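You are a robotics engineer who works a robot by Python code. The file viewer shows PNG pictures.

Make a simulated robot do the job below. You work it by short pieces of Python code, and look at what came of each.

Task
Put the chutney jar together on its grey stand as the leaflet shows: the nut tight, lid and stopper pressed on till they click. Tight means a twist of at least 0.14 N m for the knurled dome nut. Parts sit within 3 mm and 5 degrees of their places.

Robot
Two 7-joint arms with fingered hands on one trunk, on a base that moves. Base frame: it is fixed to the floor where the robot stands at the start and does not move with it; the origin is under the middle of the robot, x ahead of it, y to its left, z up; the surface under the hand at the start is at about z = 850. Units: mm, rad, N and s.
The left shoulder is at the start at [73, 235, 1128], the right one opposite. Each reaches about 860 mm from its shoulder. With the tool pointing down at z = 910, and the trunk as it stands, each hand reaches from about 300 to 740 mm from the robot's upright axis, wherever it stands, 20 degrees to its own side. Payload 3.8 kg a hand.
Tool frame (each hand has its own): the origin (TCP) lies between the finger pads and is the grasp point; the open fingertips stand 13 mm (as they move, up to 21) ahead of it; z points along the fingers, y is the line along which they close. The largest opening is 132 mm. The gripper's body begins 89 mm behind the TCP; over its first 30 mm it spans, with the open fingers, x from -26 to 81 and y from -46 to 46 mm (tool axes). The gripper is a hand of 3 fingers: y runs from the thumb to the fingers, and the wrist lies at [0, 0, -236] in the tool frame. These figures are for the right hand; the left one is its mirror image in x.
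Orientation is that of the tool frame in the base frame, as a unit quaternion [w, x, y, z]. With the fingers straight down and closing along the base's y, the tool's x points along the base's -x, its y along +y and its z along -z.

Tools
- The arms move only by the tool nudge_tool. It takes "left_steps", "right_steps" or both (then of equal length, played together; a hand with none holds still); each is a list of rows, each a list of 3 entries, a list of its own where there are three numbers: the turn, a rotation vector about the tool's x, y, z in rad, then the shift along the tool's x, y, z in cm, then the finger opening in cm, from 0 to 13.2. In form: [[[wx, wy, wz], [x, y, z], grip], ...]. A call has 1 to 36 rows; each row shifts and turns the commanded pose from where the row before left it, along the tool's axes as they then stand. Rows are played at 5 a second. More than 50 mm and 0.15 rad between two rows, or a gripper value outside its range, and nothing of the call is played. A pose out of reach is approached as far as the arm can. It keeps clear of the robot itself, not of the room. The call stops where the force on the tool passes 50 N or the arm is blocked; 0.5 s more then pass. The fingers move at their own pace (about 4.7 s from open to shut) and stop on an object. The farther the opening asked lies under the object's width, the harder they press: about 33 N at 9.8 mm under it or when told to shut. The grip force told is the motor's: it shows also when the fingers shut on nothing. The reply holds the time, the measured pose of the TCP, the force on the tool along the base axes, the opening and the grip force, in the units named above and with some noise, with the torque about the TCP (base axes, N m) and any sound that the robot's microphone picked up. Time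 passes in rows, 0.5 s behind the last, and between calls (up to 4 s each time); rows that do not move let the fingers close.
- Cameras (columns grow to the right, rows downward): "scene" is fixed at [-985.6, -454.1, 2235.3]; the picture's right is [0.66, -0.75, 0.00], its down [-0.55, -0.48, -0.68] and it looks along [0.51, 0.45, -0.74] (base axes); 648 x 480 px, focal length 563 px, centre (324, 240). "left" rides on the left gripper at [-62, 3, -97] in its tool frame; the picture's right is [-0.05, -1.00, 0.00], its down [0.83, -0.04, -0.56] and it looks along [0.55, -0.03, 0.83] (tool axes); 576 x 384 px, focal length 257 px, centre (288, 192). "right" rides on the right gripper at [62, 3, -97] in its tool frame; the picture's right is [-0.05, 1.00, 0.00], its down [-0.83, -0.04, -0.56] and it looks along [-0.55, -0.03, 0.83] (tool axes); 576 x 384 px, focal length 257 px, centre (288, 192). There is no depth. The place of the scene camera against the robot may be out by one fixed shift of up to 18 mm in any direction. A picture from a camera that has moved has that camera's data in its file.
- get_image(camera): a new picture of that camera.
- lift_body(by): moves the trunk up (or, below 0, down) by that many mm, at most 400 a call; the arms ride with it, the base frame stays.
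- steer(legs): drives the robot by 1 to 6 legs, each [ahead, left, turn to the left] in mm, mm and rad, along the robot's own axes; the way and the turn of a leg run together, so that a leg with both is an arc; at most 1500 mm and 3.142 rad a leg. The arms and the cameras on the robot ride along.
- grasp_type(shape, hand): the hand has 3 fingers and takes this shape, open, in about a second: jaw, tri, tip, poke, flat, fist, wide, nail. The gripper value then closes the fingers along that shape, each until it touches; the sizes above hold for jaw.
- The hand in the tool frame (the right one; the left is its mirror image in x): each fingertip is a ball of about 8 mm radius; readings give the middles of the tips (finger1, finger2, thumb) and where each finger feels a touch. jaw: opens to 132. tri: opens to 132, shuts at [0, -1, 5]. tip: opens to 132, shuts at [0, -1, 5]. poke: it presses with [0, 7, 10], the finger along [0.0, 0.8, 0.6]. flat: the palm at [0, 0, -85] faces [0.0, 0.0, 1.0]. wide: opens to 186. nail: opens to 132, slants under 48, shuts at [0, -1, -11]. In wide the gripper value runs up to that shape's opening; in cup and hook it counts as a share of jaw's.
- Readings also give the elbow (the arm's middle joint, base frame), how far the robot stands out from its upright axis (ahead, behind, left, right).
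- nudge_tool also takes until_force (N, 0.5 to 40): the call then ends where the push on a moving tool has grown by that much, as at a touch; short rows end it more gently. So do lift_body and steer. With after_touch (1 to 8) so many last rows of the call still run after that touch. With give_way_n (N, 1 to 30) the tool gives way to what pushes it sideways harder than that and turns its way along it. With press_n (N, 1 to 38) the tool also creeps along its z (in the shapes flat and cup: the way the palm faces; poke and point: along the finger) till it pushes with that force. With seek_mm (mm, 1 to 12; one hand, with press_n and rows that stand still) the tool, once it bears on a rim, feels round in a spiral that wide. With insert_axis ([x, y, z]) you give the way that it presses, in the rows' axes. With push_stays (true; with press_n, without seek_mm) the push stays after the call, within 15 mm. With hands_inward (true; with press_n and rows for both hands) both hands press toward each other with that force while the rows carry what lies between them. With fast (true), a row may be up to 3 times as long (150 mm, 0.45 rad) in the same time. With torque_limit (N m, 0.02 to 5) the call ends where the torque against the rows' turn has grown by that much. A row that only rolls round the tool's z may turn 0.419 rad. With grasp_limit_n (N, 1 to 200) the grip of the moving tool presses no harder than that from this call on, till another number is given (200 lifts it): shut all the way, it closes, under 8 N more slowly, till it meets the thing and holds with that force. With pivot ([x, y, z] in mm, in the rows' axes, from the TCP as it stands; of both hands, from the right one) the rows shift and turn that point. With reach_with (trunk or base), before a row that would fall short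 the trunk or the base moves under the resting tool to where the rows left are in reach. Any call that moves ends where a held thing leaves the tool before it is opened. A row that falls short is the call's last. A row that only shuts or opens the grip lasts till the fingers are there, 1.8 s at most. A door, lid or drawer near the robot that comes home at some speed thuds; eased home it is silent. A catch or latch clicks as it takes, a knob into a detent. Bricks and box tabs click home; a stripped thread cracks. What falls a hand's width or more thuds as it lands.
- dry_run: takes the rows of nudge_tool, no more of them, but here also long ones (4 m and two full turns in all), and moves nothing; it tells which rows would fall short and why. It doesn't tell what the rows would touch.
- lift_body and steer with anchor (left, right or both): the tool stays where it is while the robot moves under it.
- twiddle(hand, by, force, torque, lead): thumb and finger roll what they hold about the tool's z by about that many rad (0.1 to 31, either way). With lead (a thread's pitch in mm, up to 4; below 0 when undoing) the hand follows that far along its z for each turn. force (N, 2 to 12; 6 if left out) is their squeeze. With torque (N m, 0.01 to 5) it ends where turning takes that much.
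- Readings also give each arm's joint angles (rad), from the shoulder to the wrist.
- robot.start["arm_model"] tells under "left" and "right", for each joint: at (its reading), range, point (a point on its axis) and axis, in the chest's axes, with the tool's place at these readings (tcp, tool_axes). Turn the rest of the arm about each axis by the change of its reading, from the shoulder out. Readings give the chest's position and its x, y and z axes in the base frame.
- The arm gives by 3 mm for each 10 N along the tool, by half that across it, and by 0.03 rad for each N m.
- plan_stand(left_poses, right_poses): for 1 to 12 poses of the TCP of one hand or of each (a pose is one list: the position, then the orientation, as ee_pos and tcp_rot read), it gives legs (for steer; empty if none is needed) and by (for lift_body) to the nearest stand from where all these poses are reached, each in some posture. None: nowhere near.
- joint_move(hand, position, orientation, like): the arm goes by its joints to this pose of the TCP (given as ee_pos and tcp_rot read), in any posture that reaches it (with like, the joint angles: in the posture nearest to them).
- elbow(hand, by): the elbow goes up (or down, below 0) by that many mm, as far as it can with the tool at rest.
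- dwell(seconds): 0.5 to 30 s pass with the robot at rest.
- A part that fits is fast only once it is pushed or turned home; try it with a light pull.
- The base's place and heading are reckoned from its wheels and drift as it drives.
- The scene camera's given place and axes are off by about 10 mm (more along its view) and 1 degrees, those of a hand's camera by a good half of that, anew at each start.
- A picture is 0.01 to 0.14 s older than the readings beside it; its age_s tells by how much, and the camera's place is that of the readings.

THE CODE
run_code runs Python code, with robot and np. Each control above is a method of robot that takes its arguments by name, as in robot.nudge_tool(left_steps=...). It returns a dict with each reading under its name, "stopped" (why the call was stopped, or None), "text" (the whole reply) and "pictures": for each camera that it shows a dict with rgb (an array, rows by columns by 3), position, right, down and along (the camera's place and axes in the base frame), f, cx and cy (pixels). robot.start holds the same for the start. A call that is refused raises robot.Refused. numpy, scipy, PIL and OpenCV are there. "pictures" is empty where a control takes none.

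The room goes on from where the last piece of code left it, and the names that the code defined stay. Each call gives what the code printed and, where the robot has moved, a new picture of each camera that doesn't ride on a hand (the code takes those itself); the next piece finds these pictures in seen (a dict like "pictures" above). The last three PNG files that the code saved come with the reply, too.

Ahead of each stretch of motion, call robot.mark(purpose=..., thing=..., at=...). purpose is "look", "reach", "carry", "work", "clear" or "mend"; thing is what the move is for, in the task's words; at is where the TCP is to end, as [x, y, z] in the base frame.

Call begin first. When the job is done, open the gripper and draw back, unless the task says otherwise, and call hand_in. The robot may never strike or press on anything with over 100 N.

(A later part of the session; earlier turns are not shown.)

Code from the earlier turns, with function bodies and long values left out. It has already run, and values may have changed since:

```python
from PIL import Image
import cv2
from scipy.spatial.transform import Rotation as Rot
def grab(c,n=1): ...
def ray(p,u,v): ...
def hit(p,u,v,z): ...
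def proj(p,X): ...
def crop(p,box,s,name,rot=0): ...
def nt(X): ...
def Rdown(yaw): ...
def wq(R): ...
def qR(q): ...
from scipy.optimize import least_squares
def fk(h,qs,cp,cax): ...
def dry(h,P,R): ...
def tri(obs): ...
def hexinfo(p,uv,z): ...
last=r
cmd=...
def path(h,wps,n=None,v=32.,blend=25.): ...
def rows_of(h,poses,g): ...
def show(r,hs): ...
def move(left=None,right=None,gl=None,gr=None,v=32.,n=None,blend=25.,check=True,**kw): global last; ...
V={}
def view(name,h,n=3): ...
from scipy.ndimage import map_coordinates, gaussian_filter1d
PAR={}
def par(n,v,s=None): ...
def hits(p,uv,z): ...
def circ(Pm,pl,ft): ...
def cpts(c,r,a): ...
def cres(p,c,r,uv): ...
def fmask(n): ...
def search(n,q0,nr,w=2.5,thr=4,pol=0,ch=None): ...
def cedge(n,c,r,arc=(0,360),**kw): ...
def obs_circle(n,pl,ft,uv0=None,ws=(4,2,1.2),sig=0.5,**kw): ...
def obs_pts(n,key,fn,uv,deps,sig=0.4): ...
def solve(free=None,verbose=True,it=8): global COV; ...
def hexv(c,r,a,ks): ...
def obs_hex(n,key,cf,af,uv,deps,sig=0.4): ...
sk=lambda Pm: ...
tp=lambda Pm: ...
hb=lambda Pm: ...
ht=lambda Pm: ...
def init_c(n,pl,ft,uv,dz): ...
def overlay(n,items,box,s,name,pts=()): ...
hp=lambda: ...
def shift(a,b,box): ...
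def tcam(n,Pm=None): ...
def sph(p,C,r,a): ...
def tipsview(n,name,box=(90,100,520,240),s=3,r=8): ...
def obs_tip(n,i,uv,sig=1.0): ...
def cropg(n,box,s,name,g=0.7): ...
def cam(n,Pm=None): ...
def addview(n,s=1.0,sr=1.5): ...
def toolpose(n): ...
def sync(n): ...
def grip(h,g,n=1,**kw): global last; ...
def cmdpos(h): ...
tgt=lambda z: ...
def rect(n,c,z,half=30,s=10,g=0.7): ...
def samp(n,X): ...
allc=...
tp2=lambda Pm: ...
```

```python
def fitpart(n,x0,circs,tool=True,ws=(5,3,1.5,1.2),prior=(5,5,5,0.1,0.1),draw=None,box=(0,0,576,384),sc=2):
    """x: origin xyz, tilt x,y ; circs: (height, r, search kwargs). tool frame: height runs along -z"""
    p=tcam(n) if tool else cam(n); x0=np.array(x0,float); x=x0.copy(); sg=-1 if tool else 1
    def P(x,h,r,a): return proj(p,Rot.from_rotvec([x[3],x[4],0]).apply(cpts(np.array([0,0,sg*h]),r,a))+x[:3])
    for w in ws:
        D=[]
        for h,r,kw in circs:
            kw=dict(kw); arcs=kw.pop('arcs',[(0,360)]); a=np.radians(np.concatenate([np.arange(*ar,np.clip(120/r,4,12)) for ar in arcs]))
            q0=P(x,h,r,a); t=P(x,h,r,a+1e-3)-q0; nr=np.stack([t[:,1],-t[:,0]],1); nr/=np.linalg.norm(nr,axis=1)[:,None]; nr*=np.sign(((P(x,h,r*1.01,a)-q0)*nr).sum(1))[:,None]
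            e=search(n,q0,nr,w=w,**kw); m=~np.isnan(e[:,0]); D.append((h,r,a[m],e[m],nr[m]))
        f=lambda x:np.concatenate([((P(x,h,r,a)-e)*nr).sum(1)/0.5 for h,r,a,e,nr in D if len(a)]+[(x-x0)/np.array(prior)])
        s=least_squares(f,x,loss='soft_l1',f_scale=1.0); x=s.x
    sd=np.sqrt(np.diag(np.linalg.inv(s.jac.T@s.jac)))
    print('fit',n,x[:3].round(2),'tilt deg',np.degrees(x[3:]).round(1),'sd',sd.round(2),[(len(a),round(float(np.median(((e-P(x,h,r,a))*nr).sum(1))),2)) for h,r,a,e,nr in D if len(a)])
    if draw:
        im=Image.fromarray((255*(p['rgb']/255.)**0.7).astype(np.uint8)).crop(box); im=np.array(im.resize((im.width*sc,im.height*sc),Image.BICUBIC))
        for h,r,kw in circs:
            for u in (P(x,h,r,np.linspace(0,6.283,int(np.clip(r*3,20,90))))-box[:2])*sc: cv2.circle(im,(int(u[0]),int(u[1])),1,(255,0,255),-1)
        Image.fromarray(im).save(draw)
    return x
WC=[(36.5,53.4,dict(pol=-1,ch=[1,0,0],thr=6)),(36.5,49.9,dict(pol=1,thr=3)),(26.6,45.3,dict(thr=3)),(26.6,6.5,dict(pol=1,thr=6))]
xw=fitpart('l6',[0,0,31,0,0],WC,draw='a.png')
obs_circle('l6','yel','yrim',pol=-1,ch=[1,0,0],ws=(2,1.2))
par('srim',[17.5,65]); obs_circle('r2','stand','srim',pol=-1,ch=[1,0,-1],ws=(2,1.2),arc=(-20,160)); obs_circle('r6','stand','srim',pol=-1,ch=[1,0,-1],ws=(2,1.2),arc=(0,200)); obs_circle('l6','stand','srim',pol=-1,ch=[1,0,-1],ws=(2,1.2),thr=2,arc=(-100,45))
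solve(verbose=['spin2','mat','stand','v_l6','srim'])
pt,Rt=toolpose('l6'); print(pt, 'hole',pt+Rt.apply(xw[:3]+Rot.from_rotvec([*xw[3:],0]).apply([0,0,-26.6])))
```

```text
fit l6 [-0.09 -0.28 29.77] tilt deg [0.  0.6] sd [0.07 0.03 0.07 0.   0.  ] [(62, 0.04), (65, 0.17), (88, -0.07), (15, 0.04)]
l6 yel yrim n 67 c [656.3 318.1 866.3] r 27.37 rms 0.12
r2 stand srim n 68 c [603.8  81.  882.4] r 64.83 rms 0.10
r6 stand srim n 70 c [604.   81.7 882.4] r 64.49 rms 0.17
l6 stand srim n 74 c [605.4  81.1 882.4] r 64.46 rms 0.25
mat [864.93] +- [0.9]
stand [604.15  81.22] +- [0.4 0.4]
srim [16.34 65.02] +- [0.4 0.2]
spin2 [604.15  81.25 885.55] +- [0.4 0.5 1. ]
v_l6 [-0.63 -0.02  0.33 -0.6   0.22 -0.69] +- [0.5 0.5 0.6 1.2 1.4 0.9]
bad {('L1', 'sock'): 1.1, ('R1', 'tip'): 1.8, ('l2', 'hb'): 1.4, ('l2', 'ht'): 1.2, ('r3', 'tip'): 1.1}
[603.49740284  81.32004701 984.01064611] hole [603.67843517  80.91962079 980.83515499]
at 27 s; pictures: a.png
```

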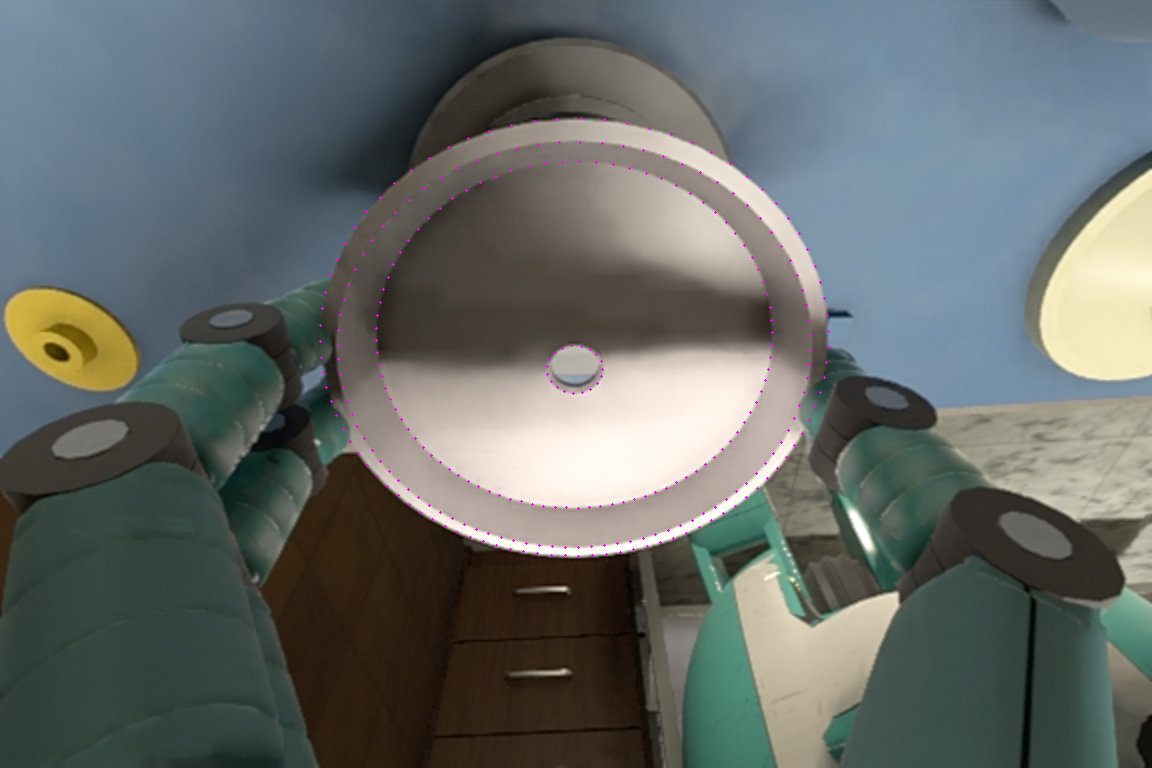

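```python
cmd['left']['p']=pt.copy()
move(left=[([603.9,81.6,960],None),([603.9,81.6,912.5],None)],n=9,blend=2,until_force=3)
view('l7','left'); addview('l7'); print(cmdpos('left'))
xw=fitpart('l7',xw,WC)
overlay('l7',allc+[('stand','srim')],(0,0,576,384),2,'a.png')
```

```text
t 30.8 stopped stopped in row 9 (left hand): the force on the tool changed by as much as was asked; the commanded pose now lies on the row's line, as far along as the tool got
  left pos [603.8, 79.7, 914.1] cmd [603.9  81.6 912.5] rot [-0.002, 0.245, 0.97, 0.0] F [0.4, -0.2, 0.4] T [0.02, -0.04, 0.01] w 92.1 gf 14.1
    tips [[-11.5, 53.8, 4.4], [12.3, 53.4, 4.8], [0.4, -56.9, 4.6]] elbow [517.1, 365.7, 1146.8] t=529 q [1.84, 0.913, -1.244, 1.876, -1.503, 1.58, -0.695]
  > left_touch: [[-11.4, 48.7, 2.5], [9.5, 49.7, 2.0], [0.0, -52.2, -6.0]]
  > left joints allow a turn about the tool's z of: [2.269, -3.665]
  > stopped in row 9 (left hand): the force on the tool changed by as much as was asked; the commanded pose now lies on the row's line, as far along as the tool got
l7 cam [ 661.    54.1 1011.3] mount [-62.1   4.5 -97.4]
[604.97933149  80.76076216 914.93333333]
fit l7 [-0.34 -0.19 29.61] tilt deg [-0.1  0.1] sd [0.07 0.03 0.07 0.   0.  ] [(69, -0.18), (68, 0.21), (87, -0.05), (16, 0.24)]
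at 31 s; pictures: scene, a.png
```

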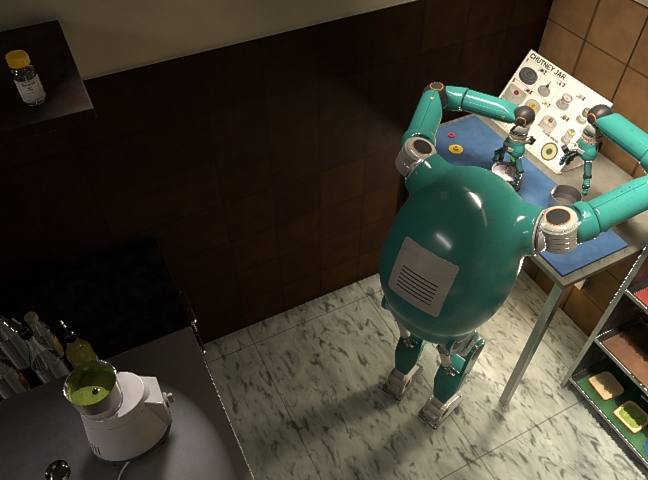

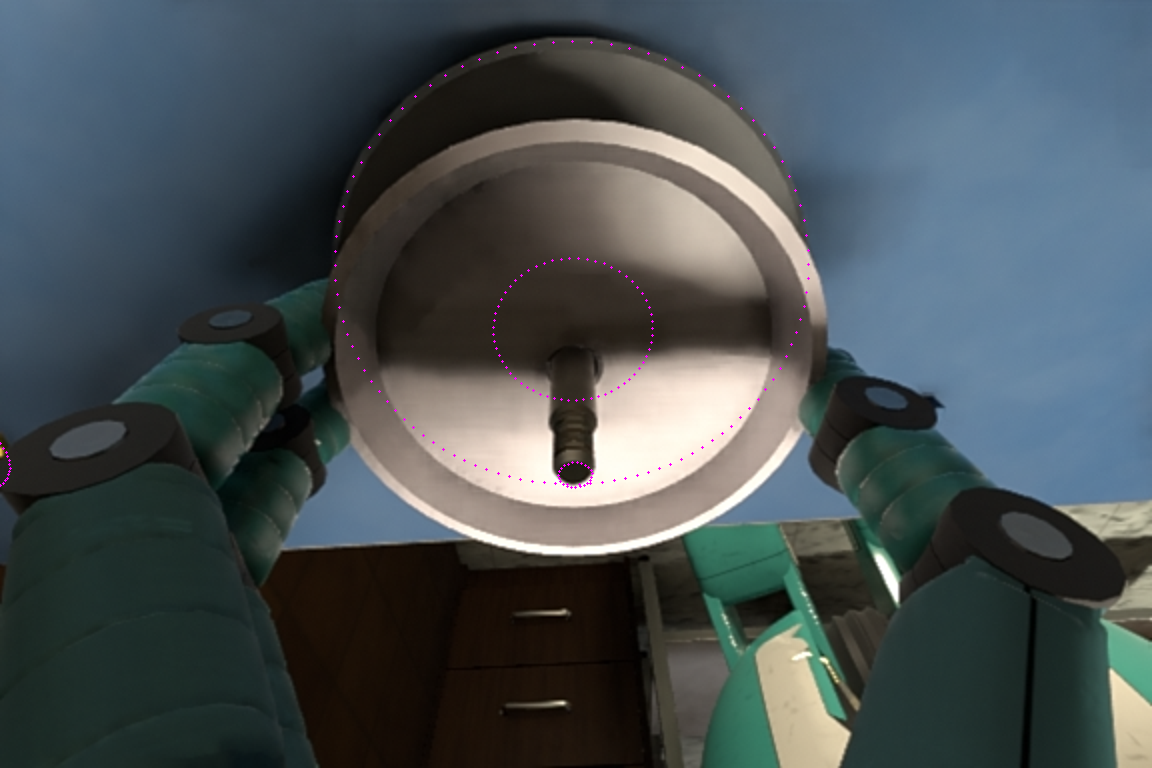

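```python
robot.mark(purpose="clear",thing="white base",at=[670,290,990])
grip('left',12.6)
view('l8','left'); addview('l8')
cmd['left']['p']=cmdpos('left'); cmd['right']['p']=cmdpos('right'); print(toolpose('r9')[0],cmd['right']['p'])
move(left=[([606,84,985],None),([670,290,990],None)],right=[([631.0,-134.4,950],None),([631.0,-134.4,911.5],None)],gl=13.2,gr=13.2,v=34)
view('l9','left'); addview('l9'); view('r10','right'); addview('r10')
BC=[(52.8,52.7,dict(pol=-1,ch=[1,0,0],thr=5)),(53.1,49.6,dict(pol=1,thr=3)),(0.9,41.7,dict(pol=-1,thr=3)),(0.9,6.55,dict(thr=5))]
xb=fitpart('r10',[0,0,46,0,0],BC,draw='b.png')
overlay('l9',allc+[('stand','srim')],(0,0,576,384),2,'a.png')
```

```text
t 32.4 stopped None
  left pos [603.9, 79.7, 914.0] cmd [603.9  81.6 912.5] rot [-0.002, 0.245, 0.97, -0.001] F [0.5, -0.2, -1.3] T [0.01, 0.01, -0.03] w 125.2 gf 0.1
    tips [[-11.8, 71.1, 4.8], [11.7, 70.6, 4.9], [-0.4, -71.8, 3.9]] elbow [517.1, 365.7, 1146.8] t=529 q [1.838, 0.913, -1.244, 1.876, -1.501, 1.58, -0.696]
  > left_mean force: [-0.1, -0.05, 0.19]
  > right_mean force: [-0.18, -0.02, -0.13]
  > left joints allow a turn about the tool's z of: [2.269, -3.665]
l8 cam [ 661.3   54.3 1011.1] mount [-62.2   4.6 -97.3]
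[ 632.56795833 -134.99602166 1001.32070455] [ 632.03630177 -134.53414379  999.7       ]
t 34.9 stopped None
  left pos [670.8, 289.7, 989.1] cmd [670. 290. 990.] rot [-0.002, 0.245, 0.97, -0.001] F [0.8, 0.3, 0.1] T [-0.01, -0.01, 0.03] w 130.9 gf 0.1
    tips [[-11.9, 73.9, 5.7], [12.2, 74.0, 5.2], [-0.4, -75.0, 4.6]] elbow [436.2, 469.0, 1178.9] t=596 q [1.792, 1.328, -1.131, 1.644, -1.401, 1.712, -1.312]
  right pos [629.3, -134.3, 912.4] cmd [ 631.  -134.4  911.5] rot [0.001, 0.341, 0.94, -0.001] F [0.6, -0.4, 0.3] T [0.01, 0.0, 0.04] w 131.6 gf 0.1
    tips [[11.9, 73.9, 4.5], [-11.5, 74.5, 5.6], [0.2, -74.9, 4.0]] elbow [493.0, -397.5, 1188.6] t=-189 q [1.96, 1.063, -1.466, 1.845, 1.726, -1.426, 0.318]
  > left joints allow a turn about the tool's z of: [1.571, -4.363]
  > right joints allow a turn about the tool's z of: [2.618, -3.316]
l9 cam [ 727.9  264.2 1085.9] mount [-62.    4.4 -97. ]
r10 cam [ 584.8  -91.5 1009. ] mount [ 61.3   4.2 -96.8]
fit r10 [ 0.23  0.66 47.68] tilt deg [0.1 0.1] sd [0.05 0.04 0.06 0.   0.  ] [(53, -0.09), (61, 0.17), (73, -0.09), (29, 0.19)]
at 35 s; pictures: scene, b.png, a.png
```

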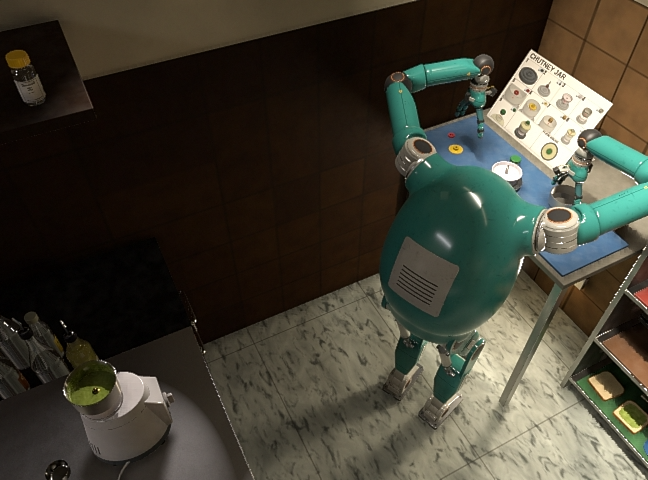

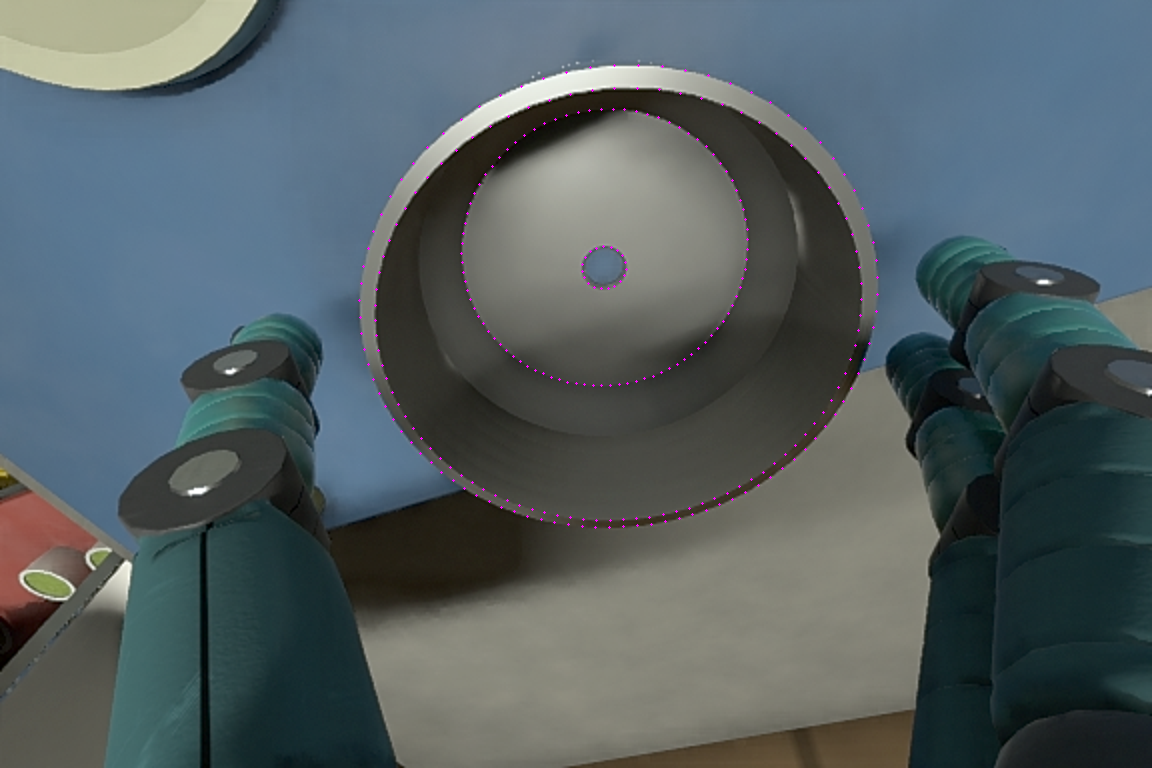

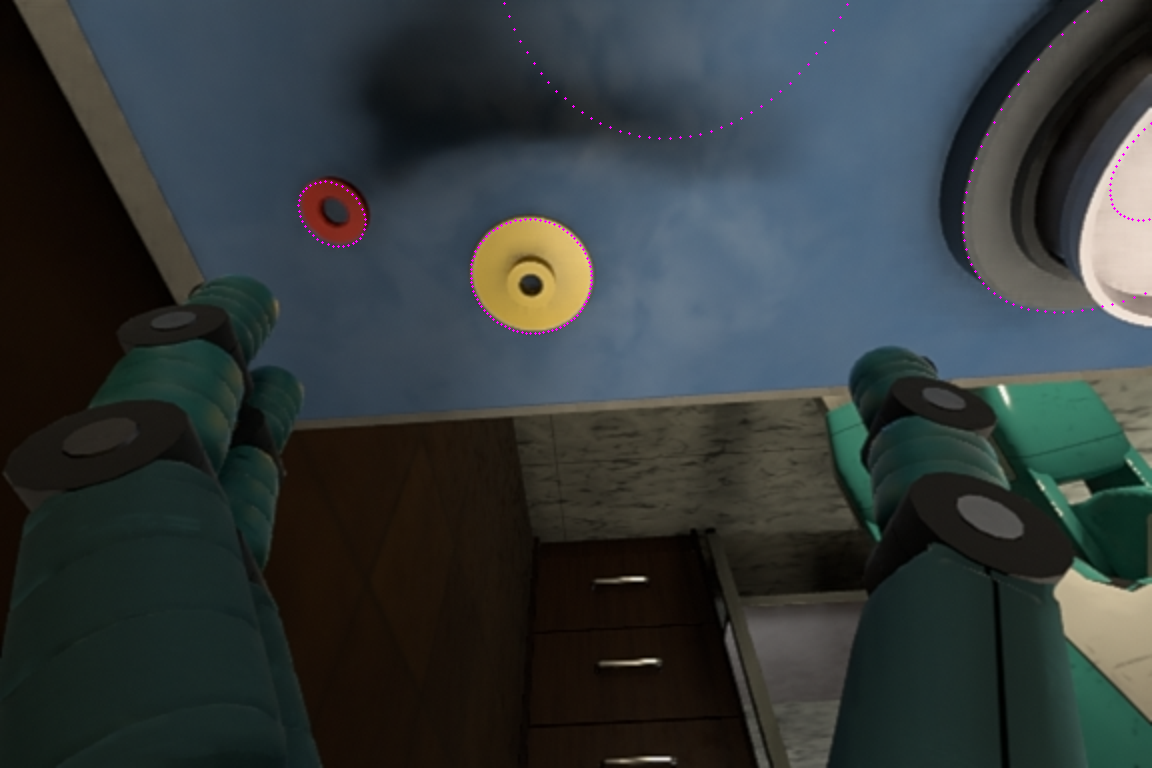

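```python
robot.mark(purpose="reach",thing="steel bowl",at=[631,-134.4,911.5])
r=grip('right',0,n=2,grasp_limit_n=16)
view('r11','right'); addview('r11')
xb=fitpart('r11',xb,BC)
if r['right_grasp_force']>10 and r['right_width']>85 and abs(xb[3:]).max()<0.06:
    robot.mark(purpose="carry",thing="steel bowl",at=[604,81,959])
    move(right=[([630,-128,995],None),([622,-60,1016],None),([603.4,81.3,1014],Rdown(-0.4)),([603.4,81.3,1001],None)],v=28,blend=18)
    view('r12','right'); addview('r12'); print(cmdpos('right'))
    xb=fitpart('r12',xb,BC)
    overlay('r12',[('stand','srim'),('green','gtop'),('spin2','tip')],(0,0,576,384),2,'a.png')
```

```text
t 37.1 stopped None
  right pos [629.5, -134.2, 912.6] cmd [ 631.  -134.4  911.5] rot [0.001, 0.341, 0.94, -0.001] F [1.0, 1.3, -0.1] T [-0.03, 0.0, 0.02] w 96.0 gf 16.1
    tips [[12.0, 54.7, 5.5], [-11.5, 54.9, 5.2], [-0.3, -58.6, 4.4]] elbow [493.0, -397.5, 1188.6] t=-189 q [1.96, 1.063, -1.466, 1.845, 1.726, -1.426, 0.316]
  > left_mean force: [-0.03, -0.12, 0.02]
  > right_mean force: [0.29, 0.11, 0.07]
  > right_touch: [[10.4, 50.2, 5.2], [-10.5, 49.5, 5.1], [-0.5, -53.1, 1.9]]
  > right joints allow a turn about the tool's z of: [2.618, -3.316]
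r11 cam [ 585.   -91.4 1009.2] mount [ 61.3   4.2 -96.8]
fit r11 [ 0.21 -1.37 47.73] tilt deg [-0.2  0.1] sd [0.05 0.04 0.06 0.   0.  ] [(48, -0.19), (58, 0.16), (71, -0.11), (30, 0.2)]
t 40.1 stopped None
  right pos [600.6, 81.1, 1003.2] cmd [ 603.4   81.3 1001. ] rot [0.004, 0.197, 0.98, -0.001] F [0.0, 0.5, -1.7] T [0.02, -0.01, -0.03] w 95.4 gf 15.6
    tips [[12.0, 54.7, 5.5], [-11.5, 54.9, 5.2], [-0.3, -58.6, 4.4]] elbow [528.7, -209.6, 1230.2] t=-1 q [2.232, 0.508, -1.377, 1.45, 1.874, -1.576, 0.25]
  > right_touch: [[10.2, 50.4, 5.0], [-9.9, 48.8, 5.2], [0.4, -53.2, 1.7]]
  > right joints allow a turn about the tool's z of: [3.316, -3.142]
r12 cam [ 544.8  106.9 1099.6] mount [ 60.6   2.2 -96.9]
[ 602.77462558   81.31600188 1001.03333333]
fit r12 [ 0.43 -1.38 47.8 ] tilt deg [-0.4  0.4] sd [0.05 0.04 0.07 0.   0.  ] [(42, -0.1), (56, 0.15), (60, -0.09), (30, 0.07)]
at 40 s; pictures: scene, a.png
```

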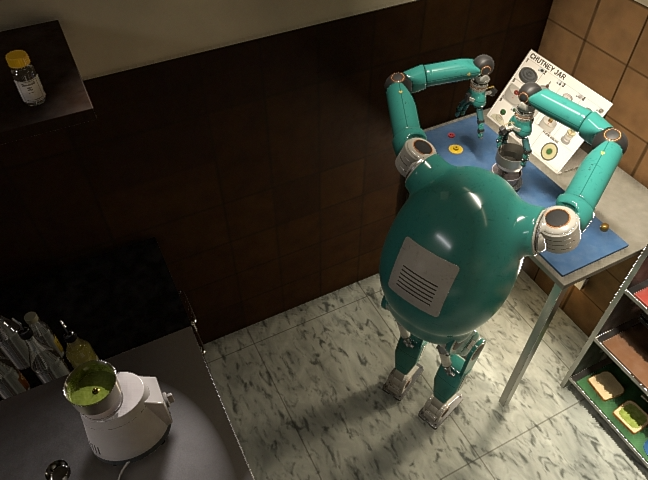

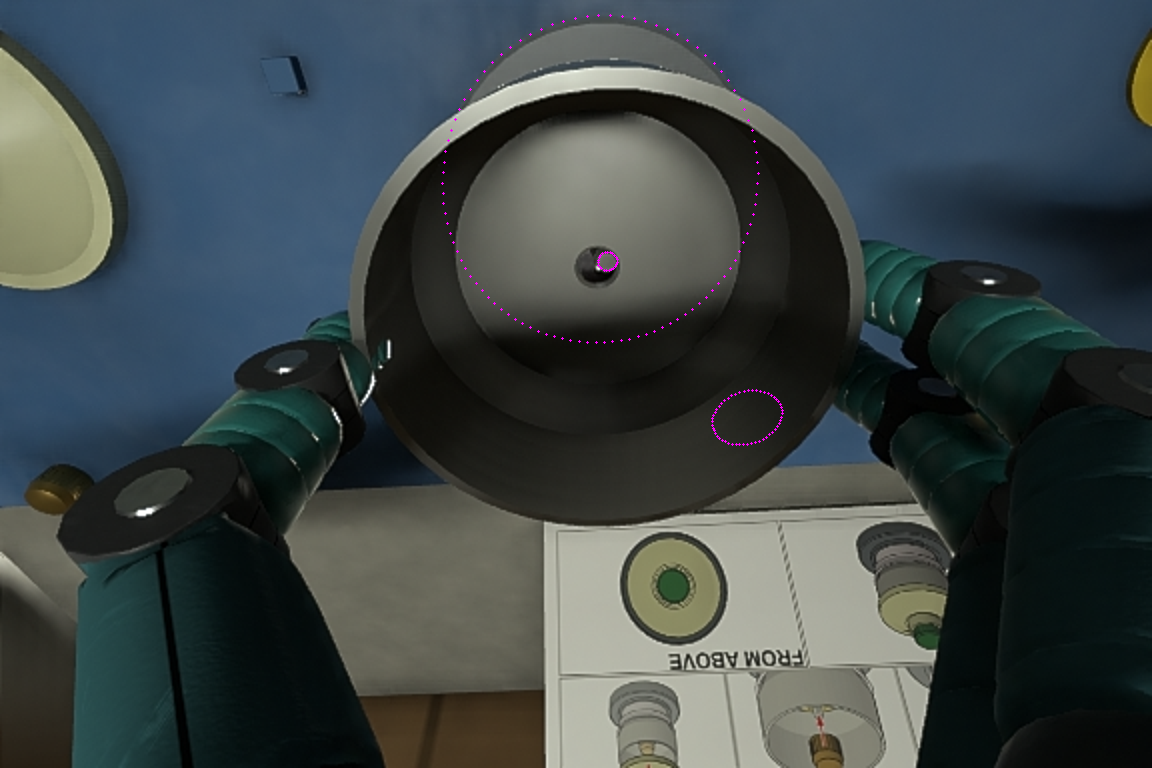

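```python
obs_circle('r12','stand','srim',pol=-1,ch=[1,0,-1],ws=(3,2,1.2),thr=2,arc=(103,208))
solve(verbose=['spin2','mat','stand','v_r12'])
pt,Rt=toolpose('r12'); print(pt,'hole',pt+Rt.apply(xb[:3]))
V['r12g']=dict(V['r12']); V['r12g']['rgb']=(255*(V['r12']['rgb']/255.)**0.55).astype(np.uint8); PAR['v_r12g']=PAR['v_r12']
overlay('r12g',[('stand','srim'),('spin2','tip')],(270,105,330,160),16,'a.png'); overlay('r12g',[('stand','srim'),('spin2','tip')],(220,0,380,70),7,'b.png'); del PAR['v_r12g']
print(fk('right',V['r12']['j'],np.array(last['chest position']),last['chest axes'])[0],last['chest position'],last['chest axes'])
```

```text
r12 stand srim n 66 c [604.1  80.9 881.3] r 64.88 rms 0.13
mat [864.93] +- [0.9]
stand [604.16  81.19] +- [0.4 0.4]
spin2 [604.16  81.22 885.54] +- [0.4 0.5 1. ]
v_r12 [-0.05  0.27  0.24  0.12  0.02  0.03] +- [0.5 0.5 0.7 1.4 1.4 1.5]
bad {('L1', 'sock'): 1.1, ('R1', 'tip'): 1.8, ('l2', 'hb'): 1.4, ('l2', 'ht'): 1.2, ('r3', 'tip'): 1.1}
[ 601.32477123   80.27880328 1003.20527806] hole [600.6537424   79.05403941 955.40249683]
[ 601.22979155   79.51288115 1002.44257091] [175.1, 0.2, 1116.4] [[0.9285, -0.0007, -0.3713], [0.0007, 1.0, 0.0], [0.3713, -0.0003, 0.9285]]
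at 40 s; pictures: a.png, b.png
```

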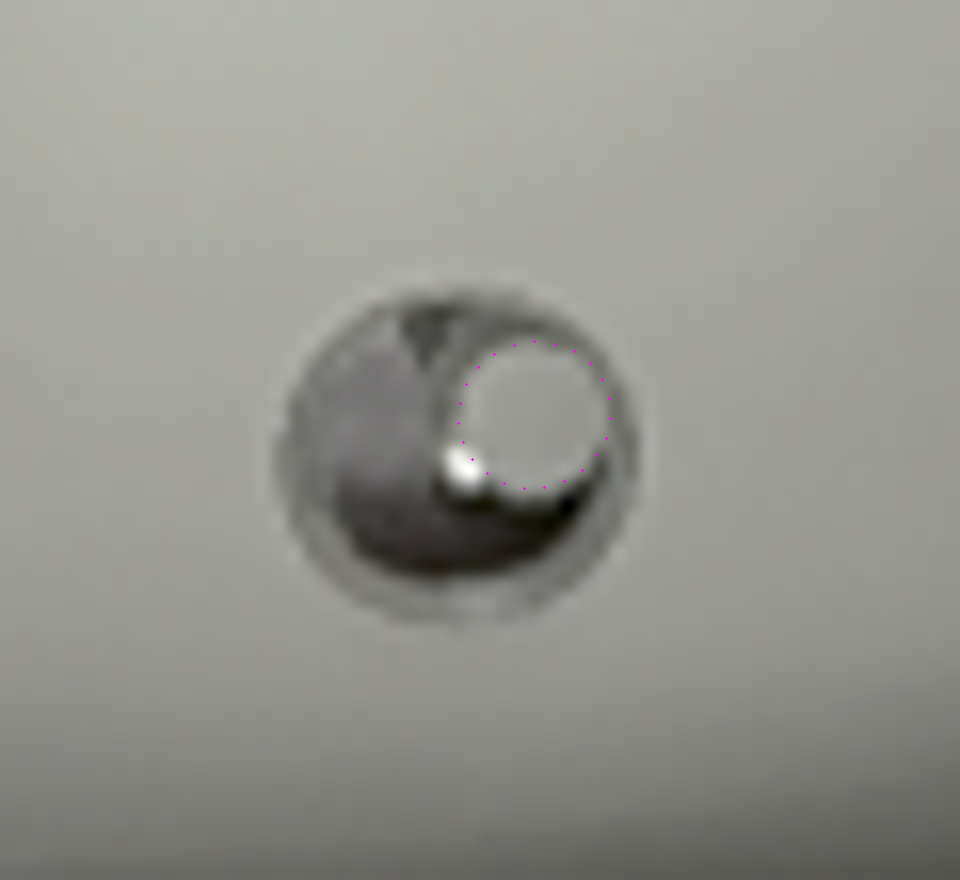

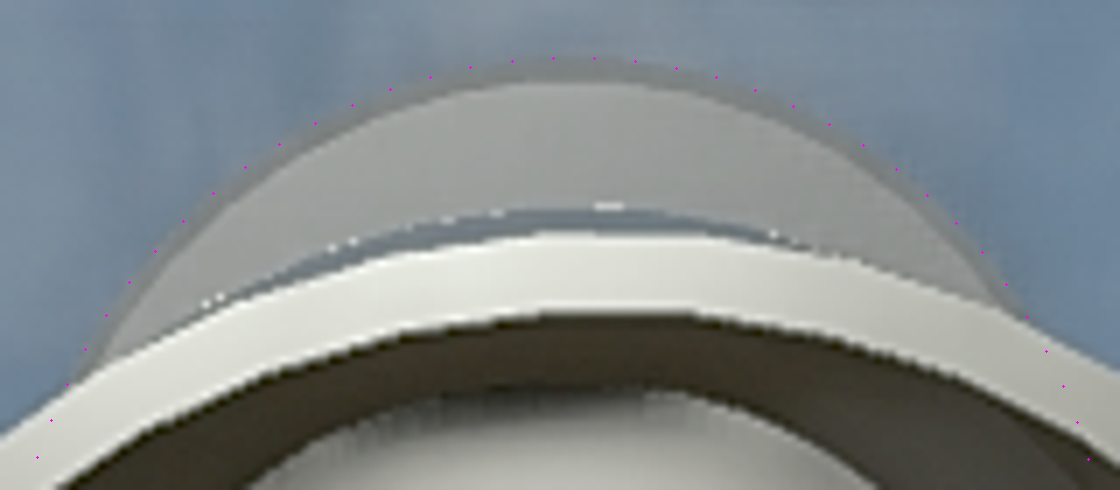

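```python
cmd['right']['p']=pt.copy(); g=pt+[2.9,1.8,0]
move(right=[([g[0],g[1],998],None),([g[0],g[1],956],None)],n=9,blend=1,until_force=3)
view('r13','right'); addview('r13'); print(cmdpos('right'))
xb=fitpart('r13',xb,BC)
overlay('r13',[('stand','srim'),('spin2','tip')],(0,0,576,384),2,'a.png')
```

```text
t 42.7 stopped stopped in row 9 (right hand): the force on the tool changed by as much as was asked; the commanded pose now lies on the row's line, as far along as the tool got
  right pos [606.6, 83.1, 960.3] cmd [604.2  82.1 956. ] rot [0.004, 0.197, 0.98, -0.001] F [-0.8, -0.1, -1.3] T [-0.02, 0.02, 0.02] w 94.8 gf 15.6
    tips [[12.0, 54.7, 5.5], [-11.5, 54.9, 5.2], [-1.1, -59.6, 4.3]] elbow [534.0, -207.3, 1207.8] t=2 q [2.176, 0.482, -1.426, 1.454, 1.826, -1.508, 0.251]
  > right_touch: [[9.5, 50.1, 4.8], [-10.3, 48.6, 4.4], [0.0, -53.3, 1.4]]
  > right joints allow a turn about the tool's z of: [3.316, -3.142]
  > stopped in row 9 (right hand): the force on the tool changed by as much as was asked; the commanded pose now lies on the row's line, as far along as the tool got
r13 cam [ 550.8  111.1 1057.7] mount [ 61.5   4.2 -97.9]
[605.3254821   83.06020044 961.33333333]
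fit r13 [ 0.38 -1.75 47.7 ] tilt deg [-0.3  0.3] sd [0.05 0.04 0.06 0.   0.  ] [(41, -0.18), (63, 0.07), (59, -0.07), (23, 0.18)]
at 43 s; pictures: scene, a.png
```

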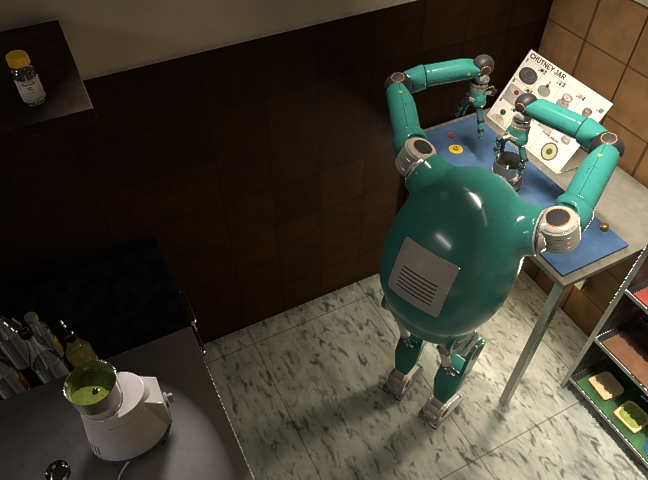

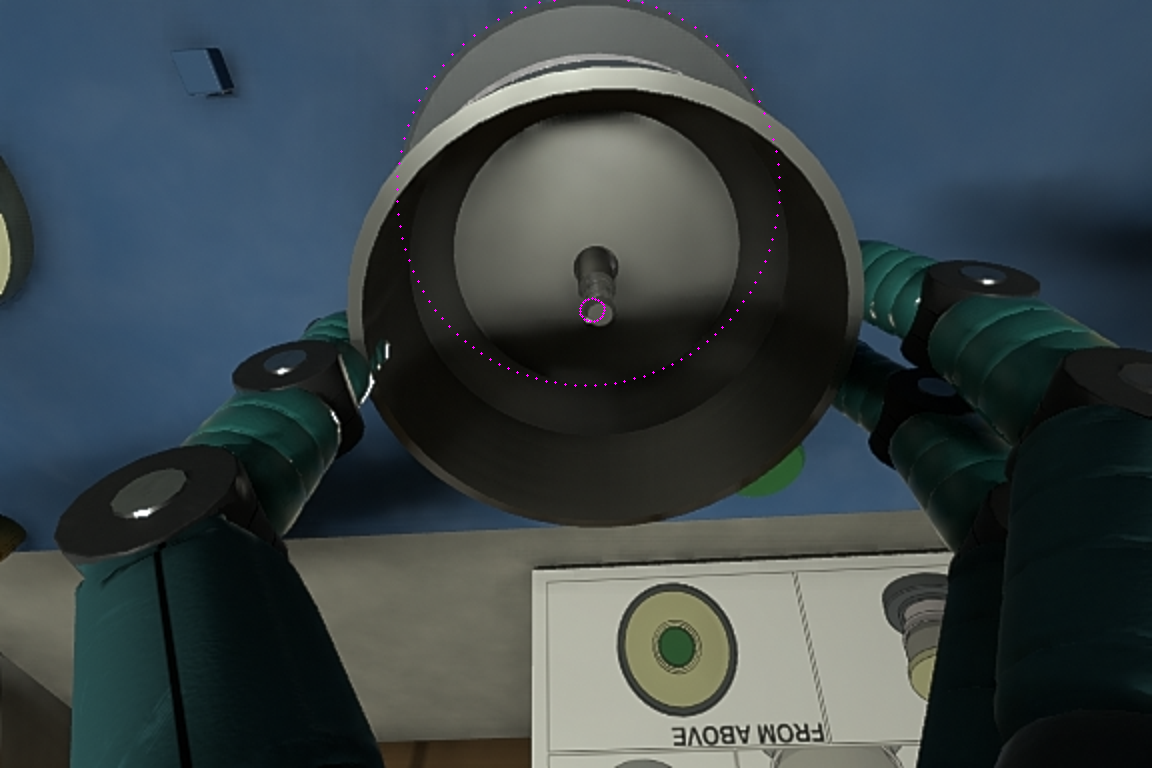

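```python
robot.mark(purpose="clear",thing="steel bowl",at=[619,-291,960])
grip('right',12.2)
view('r14','right'); addview('r14')
xb=fitpart('r14',xb,BC)
print(tri([(cam('r1'),417/2,150/2),(cam('r9'),352/2,391/2),(cam('r2'),576-1080/2,384-489/2)]))
cmd['right']['p']=cmdpos('right')
move(right=[([605,80,1025],None),([612,-100,1025],None),([619,-291,965],Rdown(-0.4))],v=38,gr=[12.2]*4+[4.4]*9,n=13)
view('r15','right'); addview('r15')
robot.mark(purpose="reach",thing="red washer",at=[717.8,379,875])
r=robot.grasp_type(shape='nail',hand='left'); last=r; show(r,['left','right'])
crop(V['r15'],(0,0,576,384),2,'a.png')
```

```text
t 44.0 stopped None
  right pos [606.6, 83.2, 960.3] cmd [604.2  82.1 956. ] rot [0.002, 0.197, 0.98, -0.001] F [-0.1, -0.5, -0.1] T [-0.01, -0.02, -0.01] w 121.8 gf 0.0
    tips [[10.9, 69.5, 4.7], [-11.3, 68.6, 5.5], [0.1, -70.4, 3.3]] elbow [534.7, -205.0, 1207.6] t=5 q [2.176, 0.483, -1.426, 1.457, 1.826, -1.506, 0.251]
  > left_mean force: [0.0, 0.11, -0.09]
  > right_mean force: [0.08, 0.0, -0.11]
  > right joints allow a turn about the tool's z of: [3.316, -3.142]
r14 cam [ 550.8  111.  1057.7] mount [ 61.8   4.  -97.7]
fit r14 [ 0.37 -1.94 47.84] tilt deg [0.1 0.2] sd [0.05 0.04 0.06 0.   0.  ] [(49, -0.09), (65, 0.17), (63, -0.08), (24, 0.16)]
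(array([ 618.90293328, -289.98543666,  880.14755394]), [array([0.3, 0.6]), array([-0.6,  0.4]), array([ 0.3, -0.6])])
t 47.0 stopped None
  right pos [619.2, -292.2, 966.6] cmd [ 619. -291.  965.] rot [0.002, 0.197, 0.98, 0.0] F [-0.4, 0.2, 0.2] T [-0.02, -0.02, -0.01] w 41.9 gf 0.0
    tips [[12.2, 29.0, 5.6], [-12.3, 29.3, 5.2], [-0.1, -30.6, 3.8]] elbow [401.3, -494.8, 1202.3] t=-313 q [1.908, 1.487, -1.358, 1.897, 1.808, -1.543, -0.337]
  > right joints allow a turn about the tool's z of: [3.316, -2.618]
r15 cam [ 563.8 -264.9 1066.1] mount [ 61.3   3.8 -99.7]
t 47.9 stopped None
  left pos [670.6, 289.0, 989.7] cmd [670. 290. 990.] rot [-0.002, 0.245, 0.97, -0.001] F [0.0, -0.6, -1.0] T [0.03, -0.02, -0.02] w 130.9 gf 0.2
    tips [[-11.9, 73.9, 5.7], [12.2, 74.0, 5.2], [-0.4, -75.0, 4.6]] elbow [440.3, 469.6, 1179.0] t=598 q [1.796, 1.328, -1.129, 1.648, -1.401, 1.714, -1.309]
  right pos [619.2, -291.7, 966.9] cmd [ 619. -291.  965.] rot [0.002, 0.197, 0.98, -0.001] F [-0.5, -0.1, 0.5] T [-0.02, 0.0, -0.02] w 43.6 gf 0.1
    tips [[12.2, 29.0, 5.6], [-11.5, 30.5, 4.8], [-0.1, -30.6, 3.8]] elbow [401.3, -494.8, 1202.3] t=-313 q [1.909, 1.485, -1.358, 1.899, 1.806, -1.545, -0.333]
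at 48 s; pictures: scene, a.png
```

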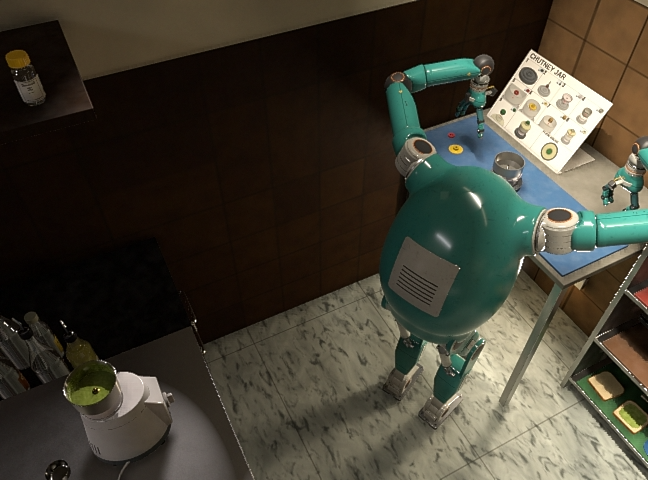

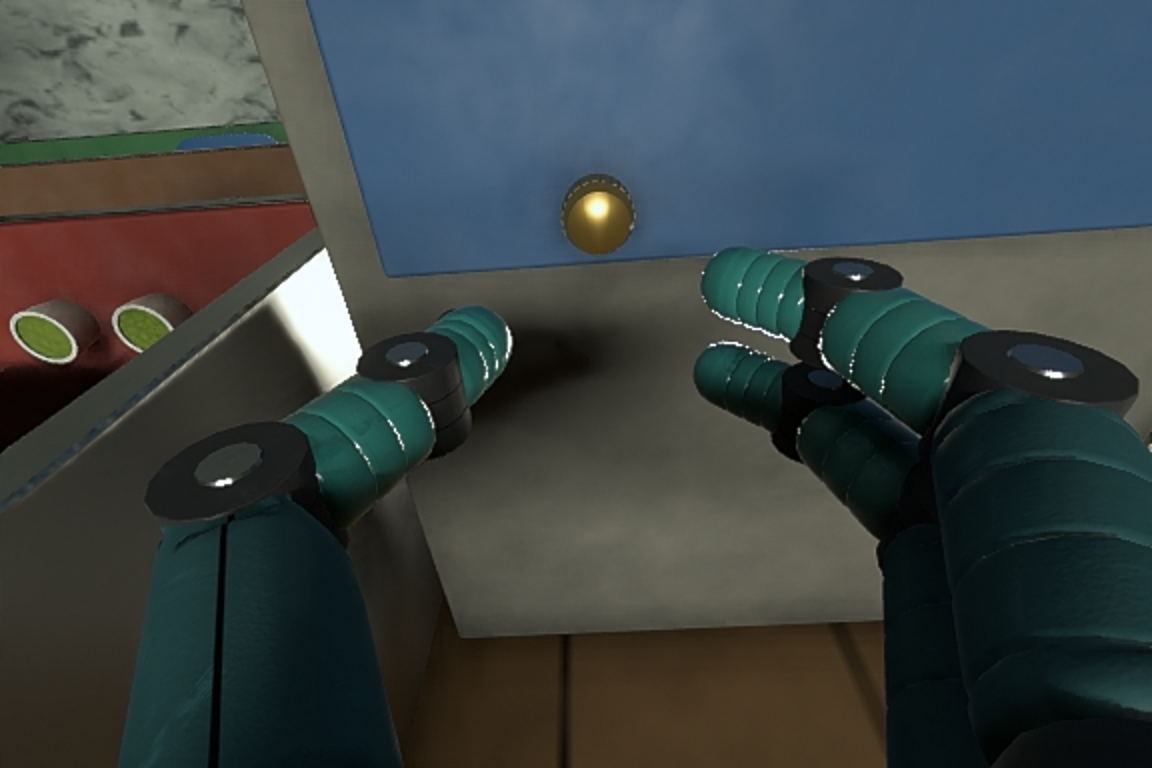

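```python
print([nt(x) for x in hits(cam('l2'),np.array([(213,0),(243,270)])/2,862)],[nt(x) for x in hits(cam('l2'),np.array([(432,415),(428,520)])/2,0)],[nt(x) for x in hits(cam('l9'),np.array([(514,420),(533,540)])/2,0)])
obs_circle('l9','yel','yrim',pol=-1,ch=[1,0,0],ws=(2,1.2)); obs_circle('l9','red','rtop',pol=-1,ch=[1,0,0],thr=8,ws=(2,1.2))
obs_pts('l9','yelc',lambda Pm:circ(Pm,'yel','yhole')[0][None],(531.3/2,284.8/2),['yel','yhole','mat'],0.5)
solve(verbose=['red','rtop','yel','yrim','yhole','mat','v_l9'])
cmd['left']['p']=cmdpos('left')
move(left=[([717.8,379,920],Rdown(-0.5))],n=13,gl=3.8)
view('l10','left'); addview('l10'); print(last['stands out'])
overlay('l10',[('red','rtop'),('yel','yrim')],(0,0,576,384),2,'a.png'); tipsview('l10','b.png',box=(150,100,430,280),s=4)
```

```text
[array([623., 709., 862.]), array([494., 711., 862.])] [array([-279.,  733.,    0.]), array([-706.,  713.,    0.])] [array([-237.,  717.,    0.]), array([-714.,  720.,    0.])]
l9 yel yrim n 73 c [656.6 317.3 866.1] r 27.24 rms 0.10
l9 red rtop n 41 c [718.4 377.7 869. ] r 13.27 rms 0.14
mat [864.87] +- [0.9]
yel [655.8  317.92] +- [0.6 0.6]
yhole [9.78 4.5 ] +- [ 0.7 50. ]
yrim [ 1.12 27.35] +- [0.5 0.1]
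red [717.81 378.53] +- [0.7 0.8]
rtop [ 4.06 13.31] +- [0.7 0.1]
v_l9 [-0.4   0.4   0.71  0.26  0.4   0.1 ] +- [0.5 0.5 0.5 1.4 1.4 1.3]
bad {('L1', 'sock'): 1.1, ('R1', 'tip'): 1.8, ('l2', 'hb'): 1.4, ('l2', 'ht'): 1.2, ('r3', 'tip'): 1.1}
t 50.9 stopped None
  left pos [717.5, 380.3, 919.4] cmd [717.8 379.  920. ] rot [-0.002, 0.245, 0.97, -0.001] F [-0.2, -0.8, -0.1] T [0.01, 0.02, 0.02] w 38.3 gf 0.0
    tips [[-12.1, 27.4, -10.4], [11.8, 27.6, -10.7], [-0.1, -28.7, -12.2]] elbow [432.4, 475.1, 1145.8] t=600 q [1.651, 1.321, -1.164, 1.365, -1.489, 1.59, -1.635]
  > left joints allow a turn about the tool's z of: [1.222, -4.538]
l10 cam [ 773.7  353.  1015.4] mount [-62.1   2.4 -96.2]
[653.0, 280.0, 543.0, 567.0]
at 51 s; pictures: scene, a.png, b.png
```

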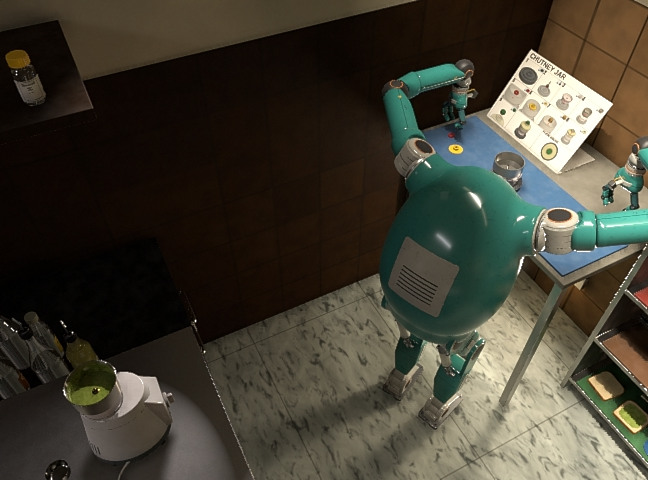

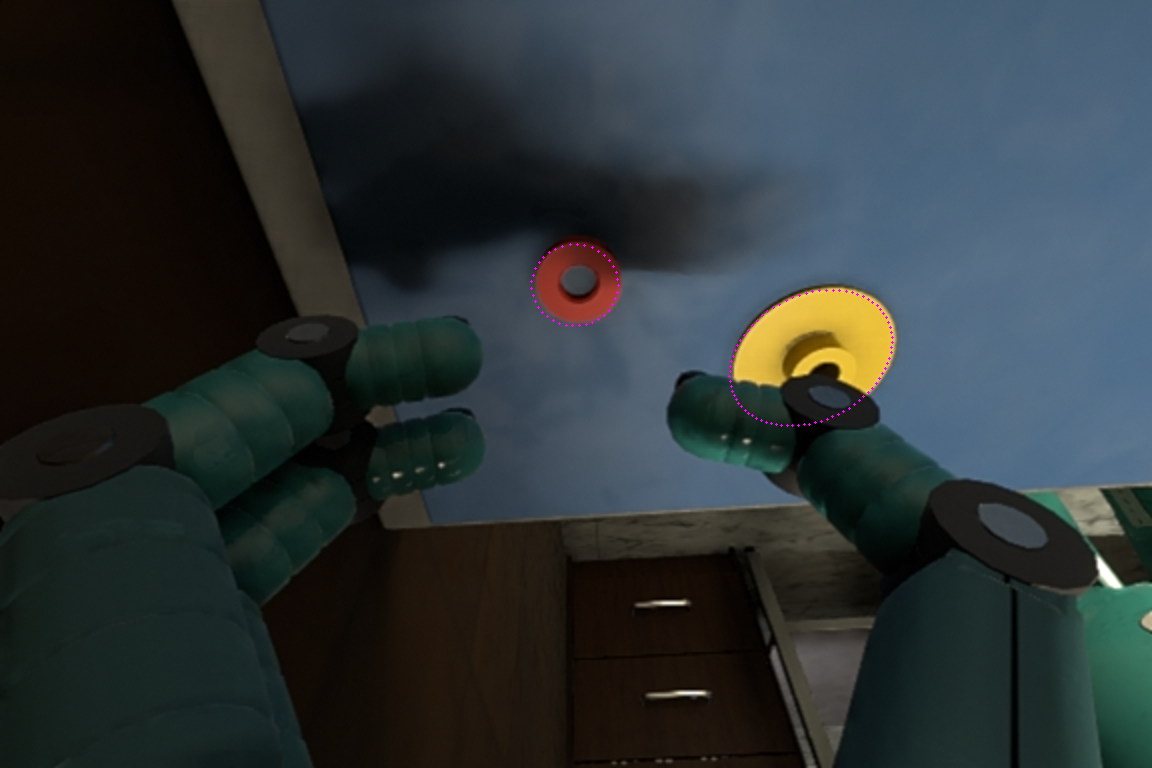

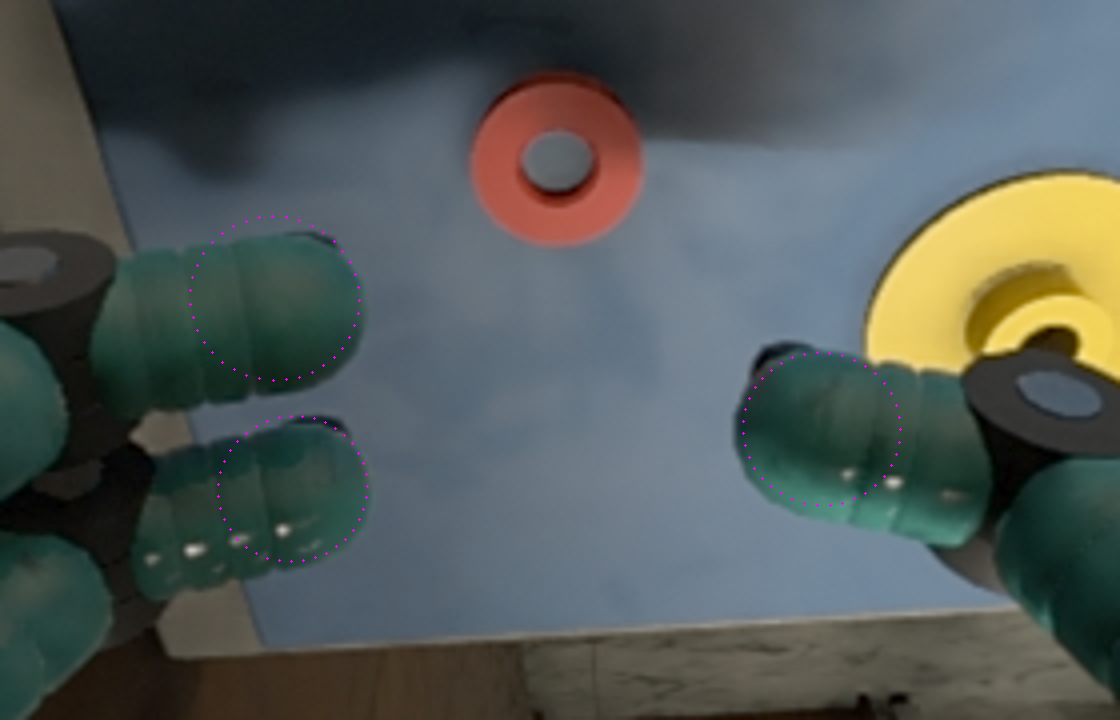

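```python
p=tcam('l10')
for (u,v),x in zip([(307,333),(75,449),(829,397),(1013,525)],[-22,-24,-10,-12]):
    d=ray(p,u/2,v/2); print((p['position']+d*(x-p['position'][0])/d[0]).round(1))
obs_circle('l10','red','rtop',pol=-1,ch=[1,0,0],thr=8,ws=(3,2,1.2)); par('rhole',[4,6.2]); obs_circle('l10','red','rhole',pol=1,ch=[1,0,0],thr=5,ws=(3,2,1.2)); obs_circle('l10','yel','yrim',pol=-1,ch=[1,0,0],ws=(3,2,1.2),thr=10)
solve(verbose=['red','rtop','rhole','yel','yrim','yhole','mat','v_l10'])
c,r=circ(PAR,'red','rtop'); ds=np.arange(-3,9,0.5); print(ds)
def sampc(n,X,w):
    uv=proj(cam(n),X)-0.5; return map_coordinates(V[n]['rgb'].astype(float)@np.array(w),[uv[...,1],uv[...,0]],order=1)
for n in ['l10','l9','l2']:
    d=cam(n)['position']-c; a=np.arctan2(d[1],d[0])+np.linspace(-.3,.3,9); X=cpts(c,r,a)[None]-ds[:,None,None]*np.array([0,0,1.])
    print(n,sampc(n,X,[1,0,0]).mean(1).round().astype(int),'\n  ',sampc(n,X,[0,0,1]).mean(1).round().astype(int))
    X=cpts(c,PAR['rhole'][1],a+np.pi)[None]-ds[:,None,None]*np.array([0,0,1.])
    print(' hole',sampc(n,X,[1,0,0]).mean(1).round().astype(int),'\n  ',sampc(n,X,[0,0,1]).mean(1).round().astype(int))
cropg('l5',(150,250,240,310),12,'a.png')
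```

```text
[-22.   44.8 -24. ]
[-24.   55.7 -55.8]
[-10.  -48.2 -18.8]
[-12.  -59.  -51.6]
l10 red rtop n 52 c [718.1 377.  868.9] r 13.30 rms 0.12
l10 red rhole n 14 c [718.2 377.1 868.9] r 5.31 rms 0.15
l10 yel yrim n 56 c [656.1 316.8 866. ] r 27.33 rms 0.11
mat [864.94] +- [0.9]
yel [655.87 317.7 ] +- [0.6 0.5]
yhole [9.72 4.5 ] +- [ 0.7 50. ]
yrim [ 1.08 27.33] +- [0.5 0.1]
red [717.89 378.12] +- [0.7 0.7]
rtop [ 4.19 13.3 ] +- [0.5 0.1]
v_l10 [-0.15  0.97  0.35  0.6  -0.37  0.72] +- [0.5 0.6 0.5 1.4 1.4 1.2]
rhole [3.92 5.29] +- [0.6 0.1]
bad {('L1', 'sock'): 1.1, ('R1', 'tip'): 1.8, ('l2', 'hb'): 1.4, ('l2', 'ht'): 1.2, ('r3', 'tip'): 1.1}
[-3.  -2.5 -2.  -1.5 -1.  -0.5  0.   0.5  1.   1.5  2.   2.5  3.   3.5  4.   4.5  5.   5.5  6.   6.5  7.   7.5  8.   8.5]
l10 [91 89 87 83 78 71 64 56 50 46 42 40 38 36 35 33 31 28 25 22 20 17 15 13] 
   [27 27 26 25 23 19 14 10  6  5  4  4  5  6  8 10 10 11 11 11 11 12 12 13]
 hole [138 126 114 105  96  88  78  68  57  46  35  29  30  33  37  45  53  59  59  59  59  59  58  58] 
   [39 30 22 18 15 13 10  7  4  2  1  2  9 17 26 37 48 57 60 61 62 63 63 64]
l9 [115 114 110 105  98  90  80  69  59  49  41  36  33  32  32  33  35  37  38  39  40  40  39  39] 
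   [30 31 31 30 27 23 19 13  9  5  3  4  7 11 16 22 29 35 40 44 47 50 51 52]
 hole [123 119 114 107 101  93  84  75  65  54  46  39  36  35  36  39  41  43  44  44  43  42  41  41] 
   [27 25 22 19 16 14 11  8  6  3  3  5  9 15 23 31 38 44 48 50 51 52 52 52]
l2 [135 131 127 121 114 106  96  87  77  68  61  55  50  48  48  48  49  51  53  56  57  58  59  59] 
   [45 45 44 42 40 37 33 29 25 22 21 22 23 27 31 37 43 49 55 61 66 69 72 74]
 hole [130 126 120 114 106  99  91  82  75  68  62  58  54  52  51  52  52  53  54  54  54  54  54  53] 
   [35 33 31 28 24 21 18 15 12 11 12 13 16 19 24 30 35 40 45 49 52 54 55 56]
at 51 s; pictures: a.png
```

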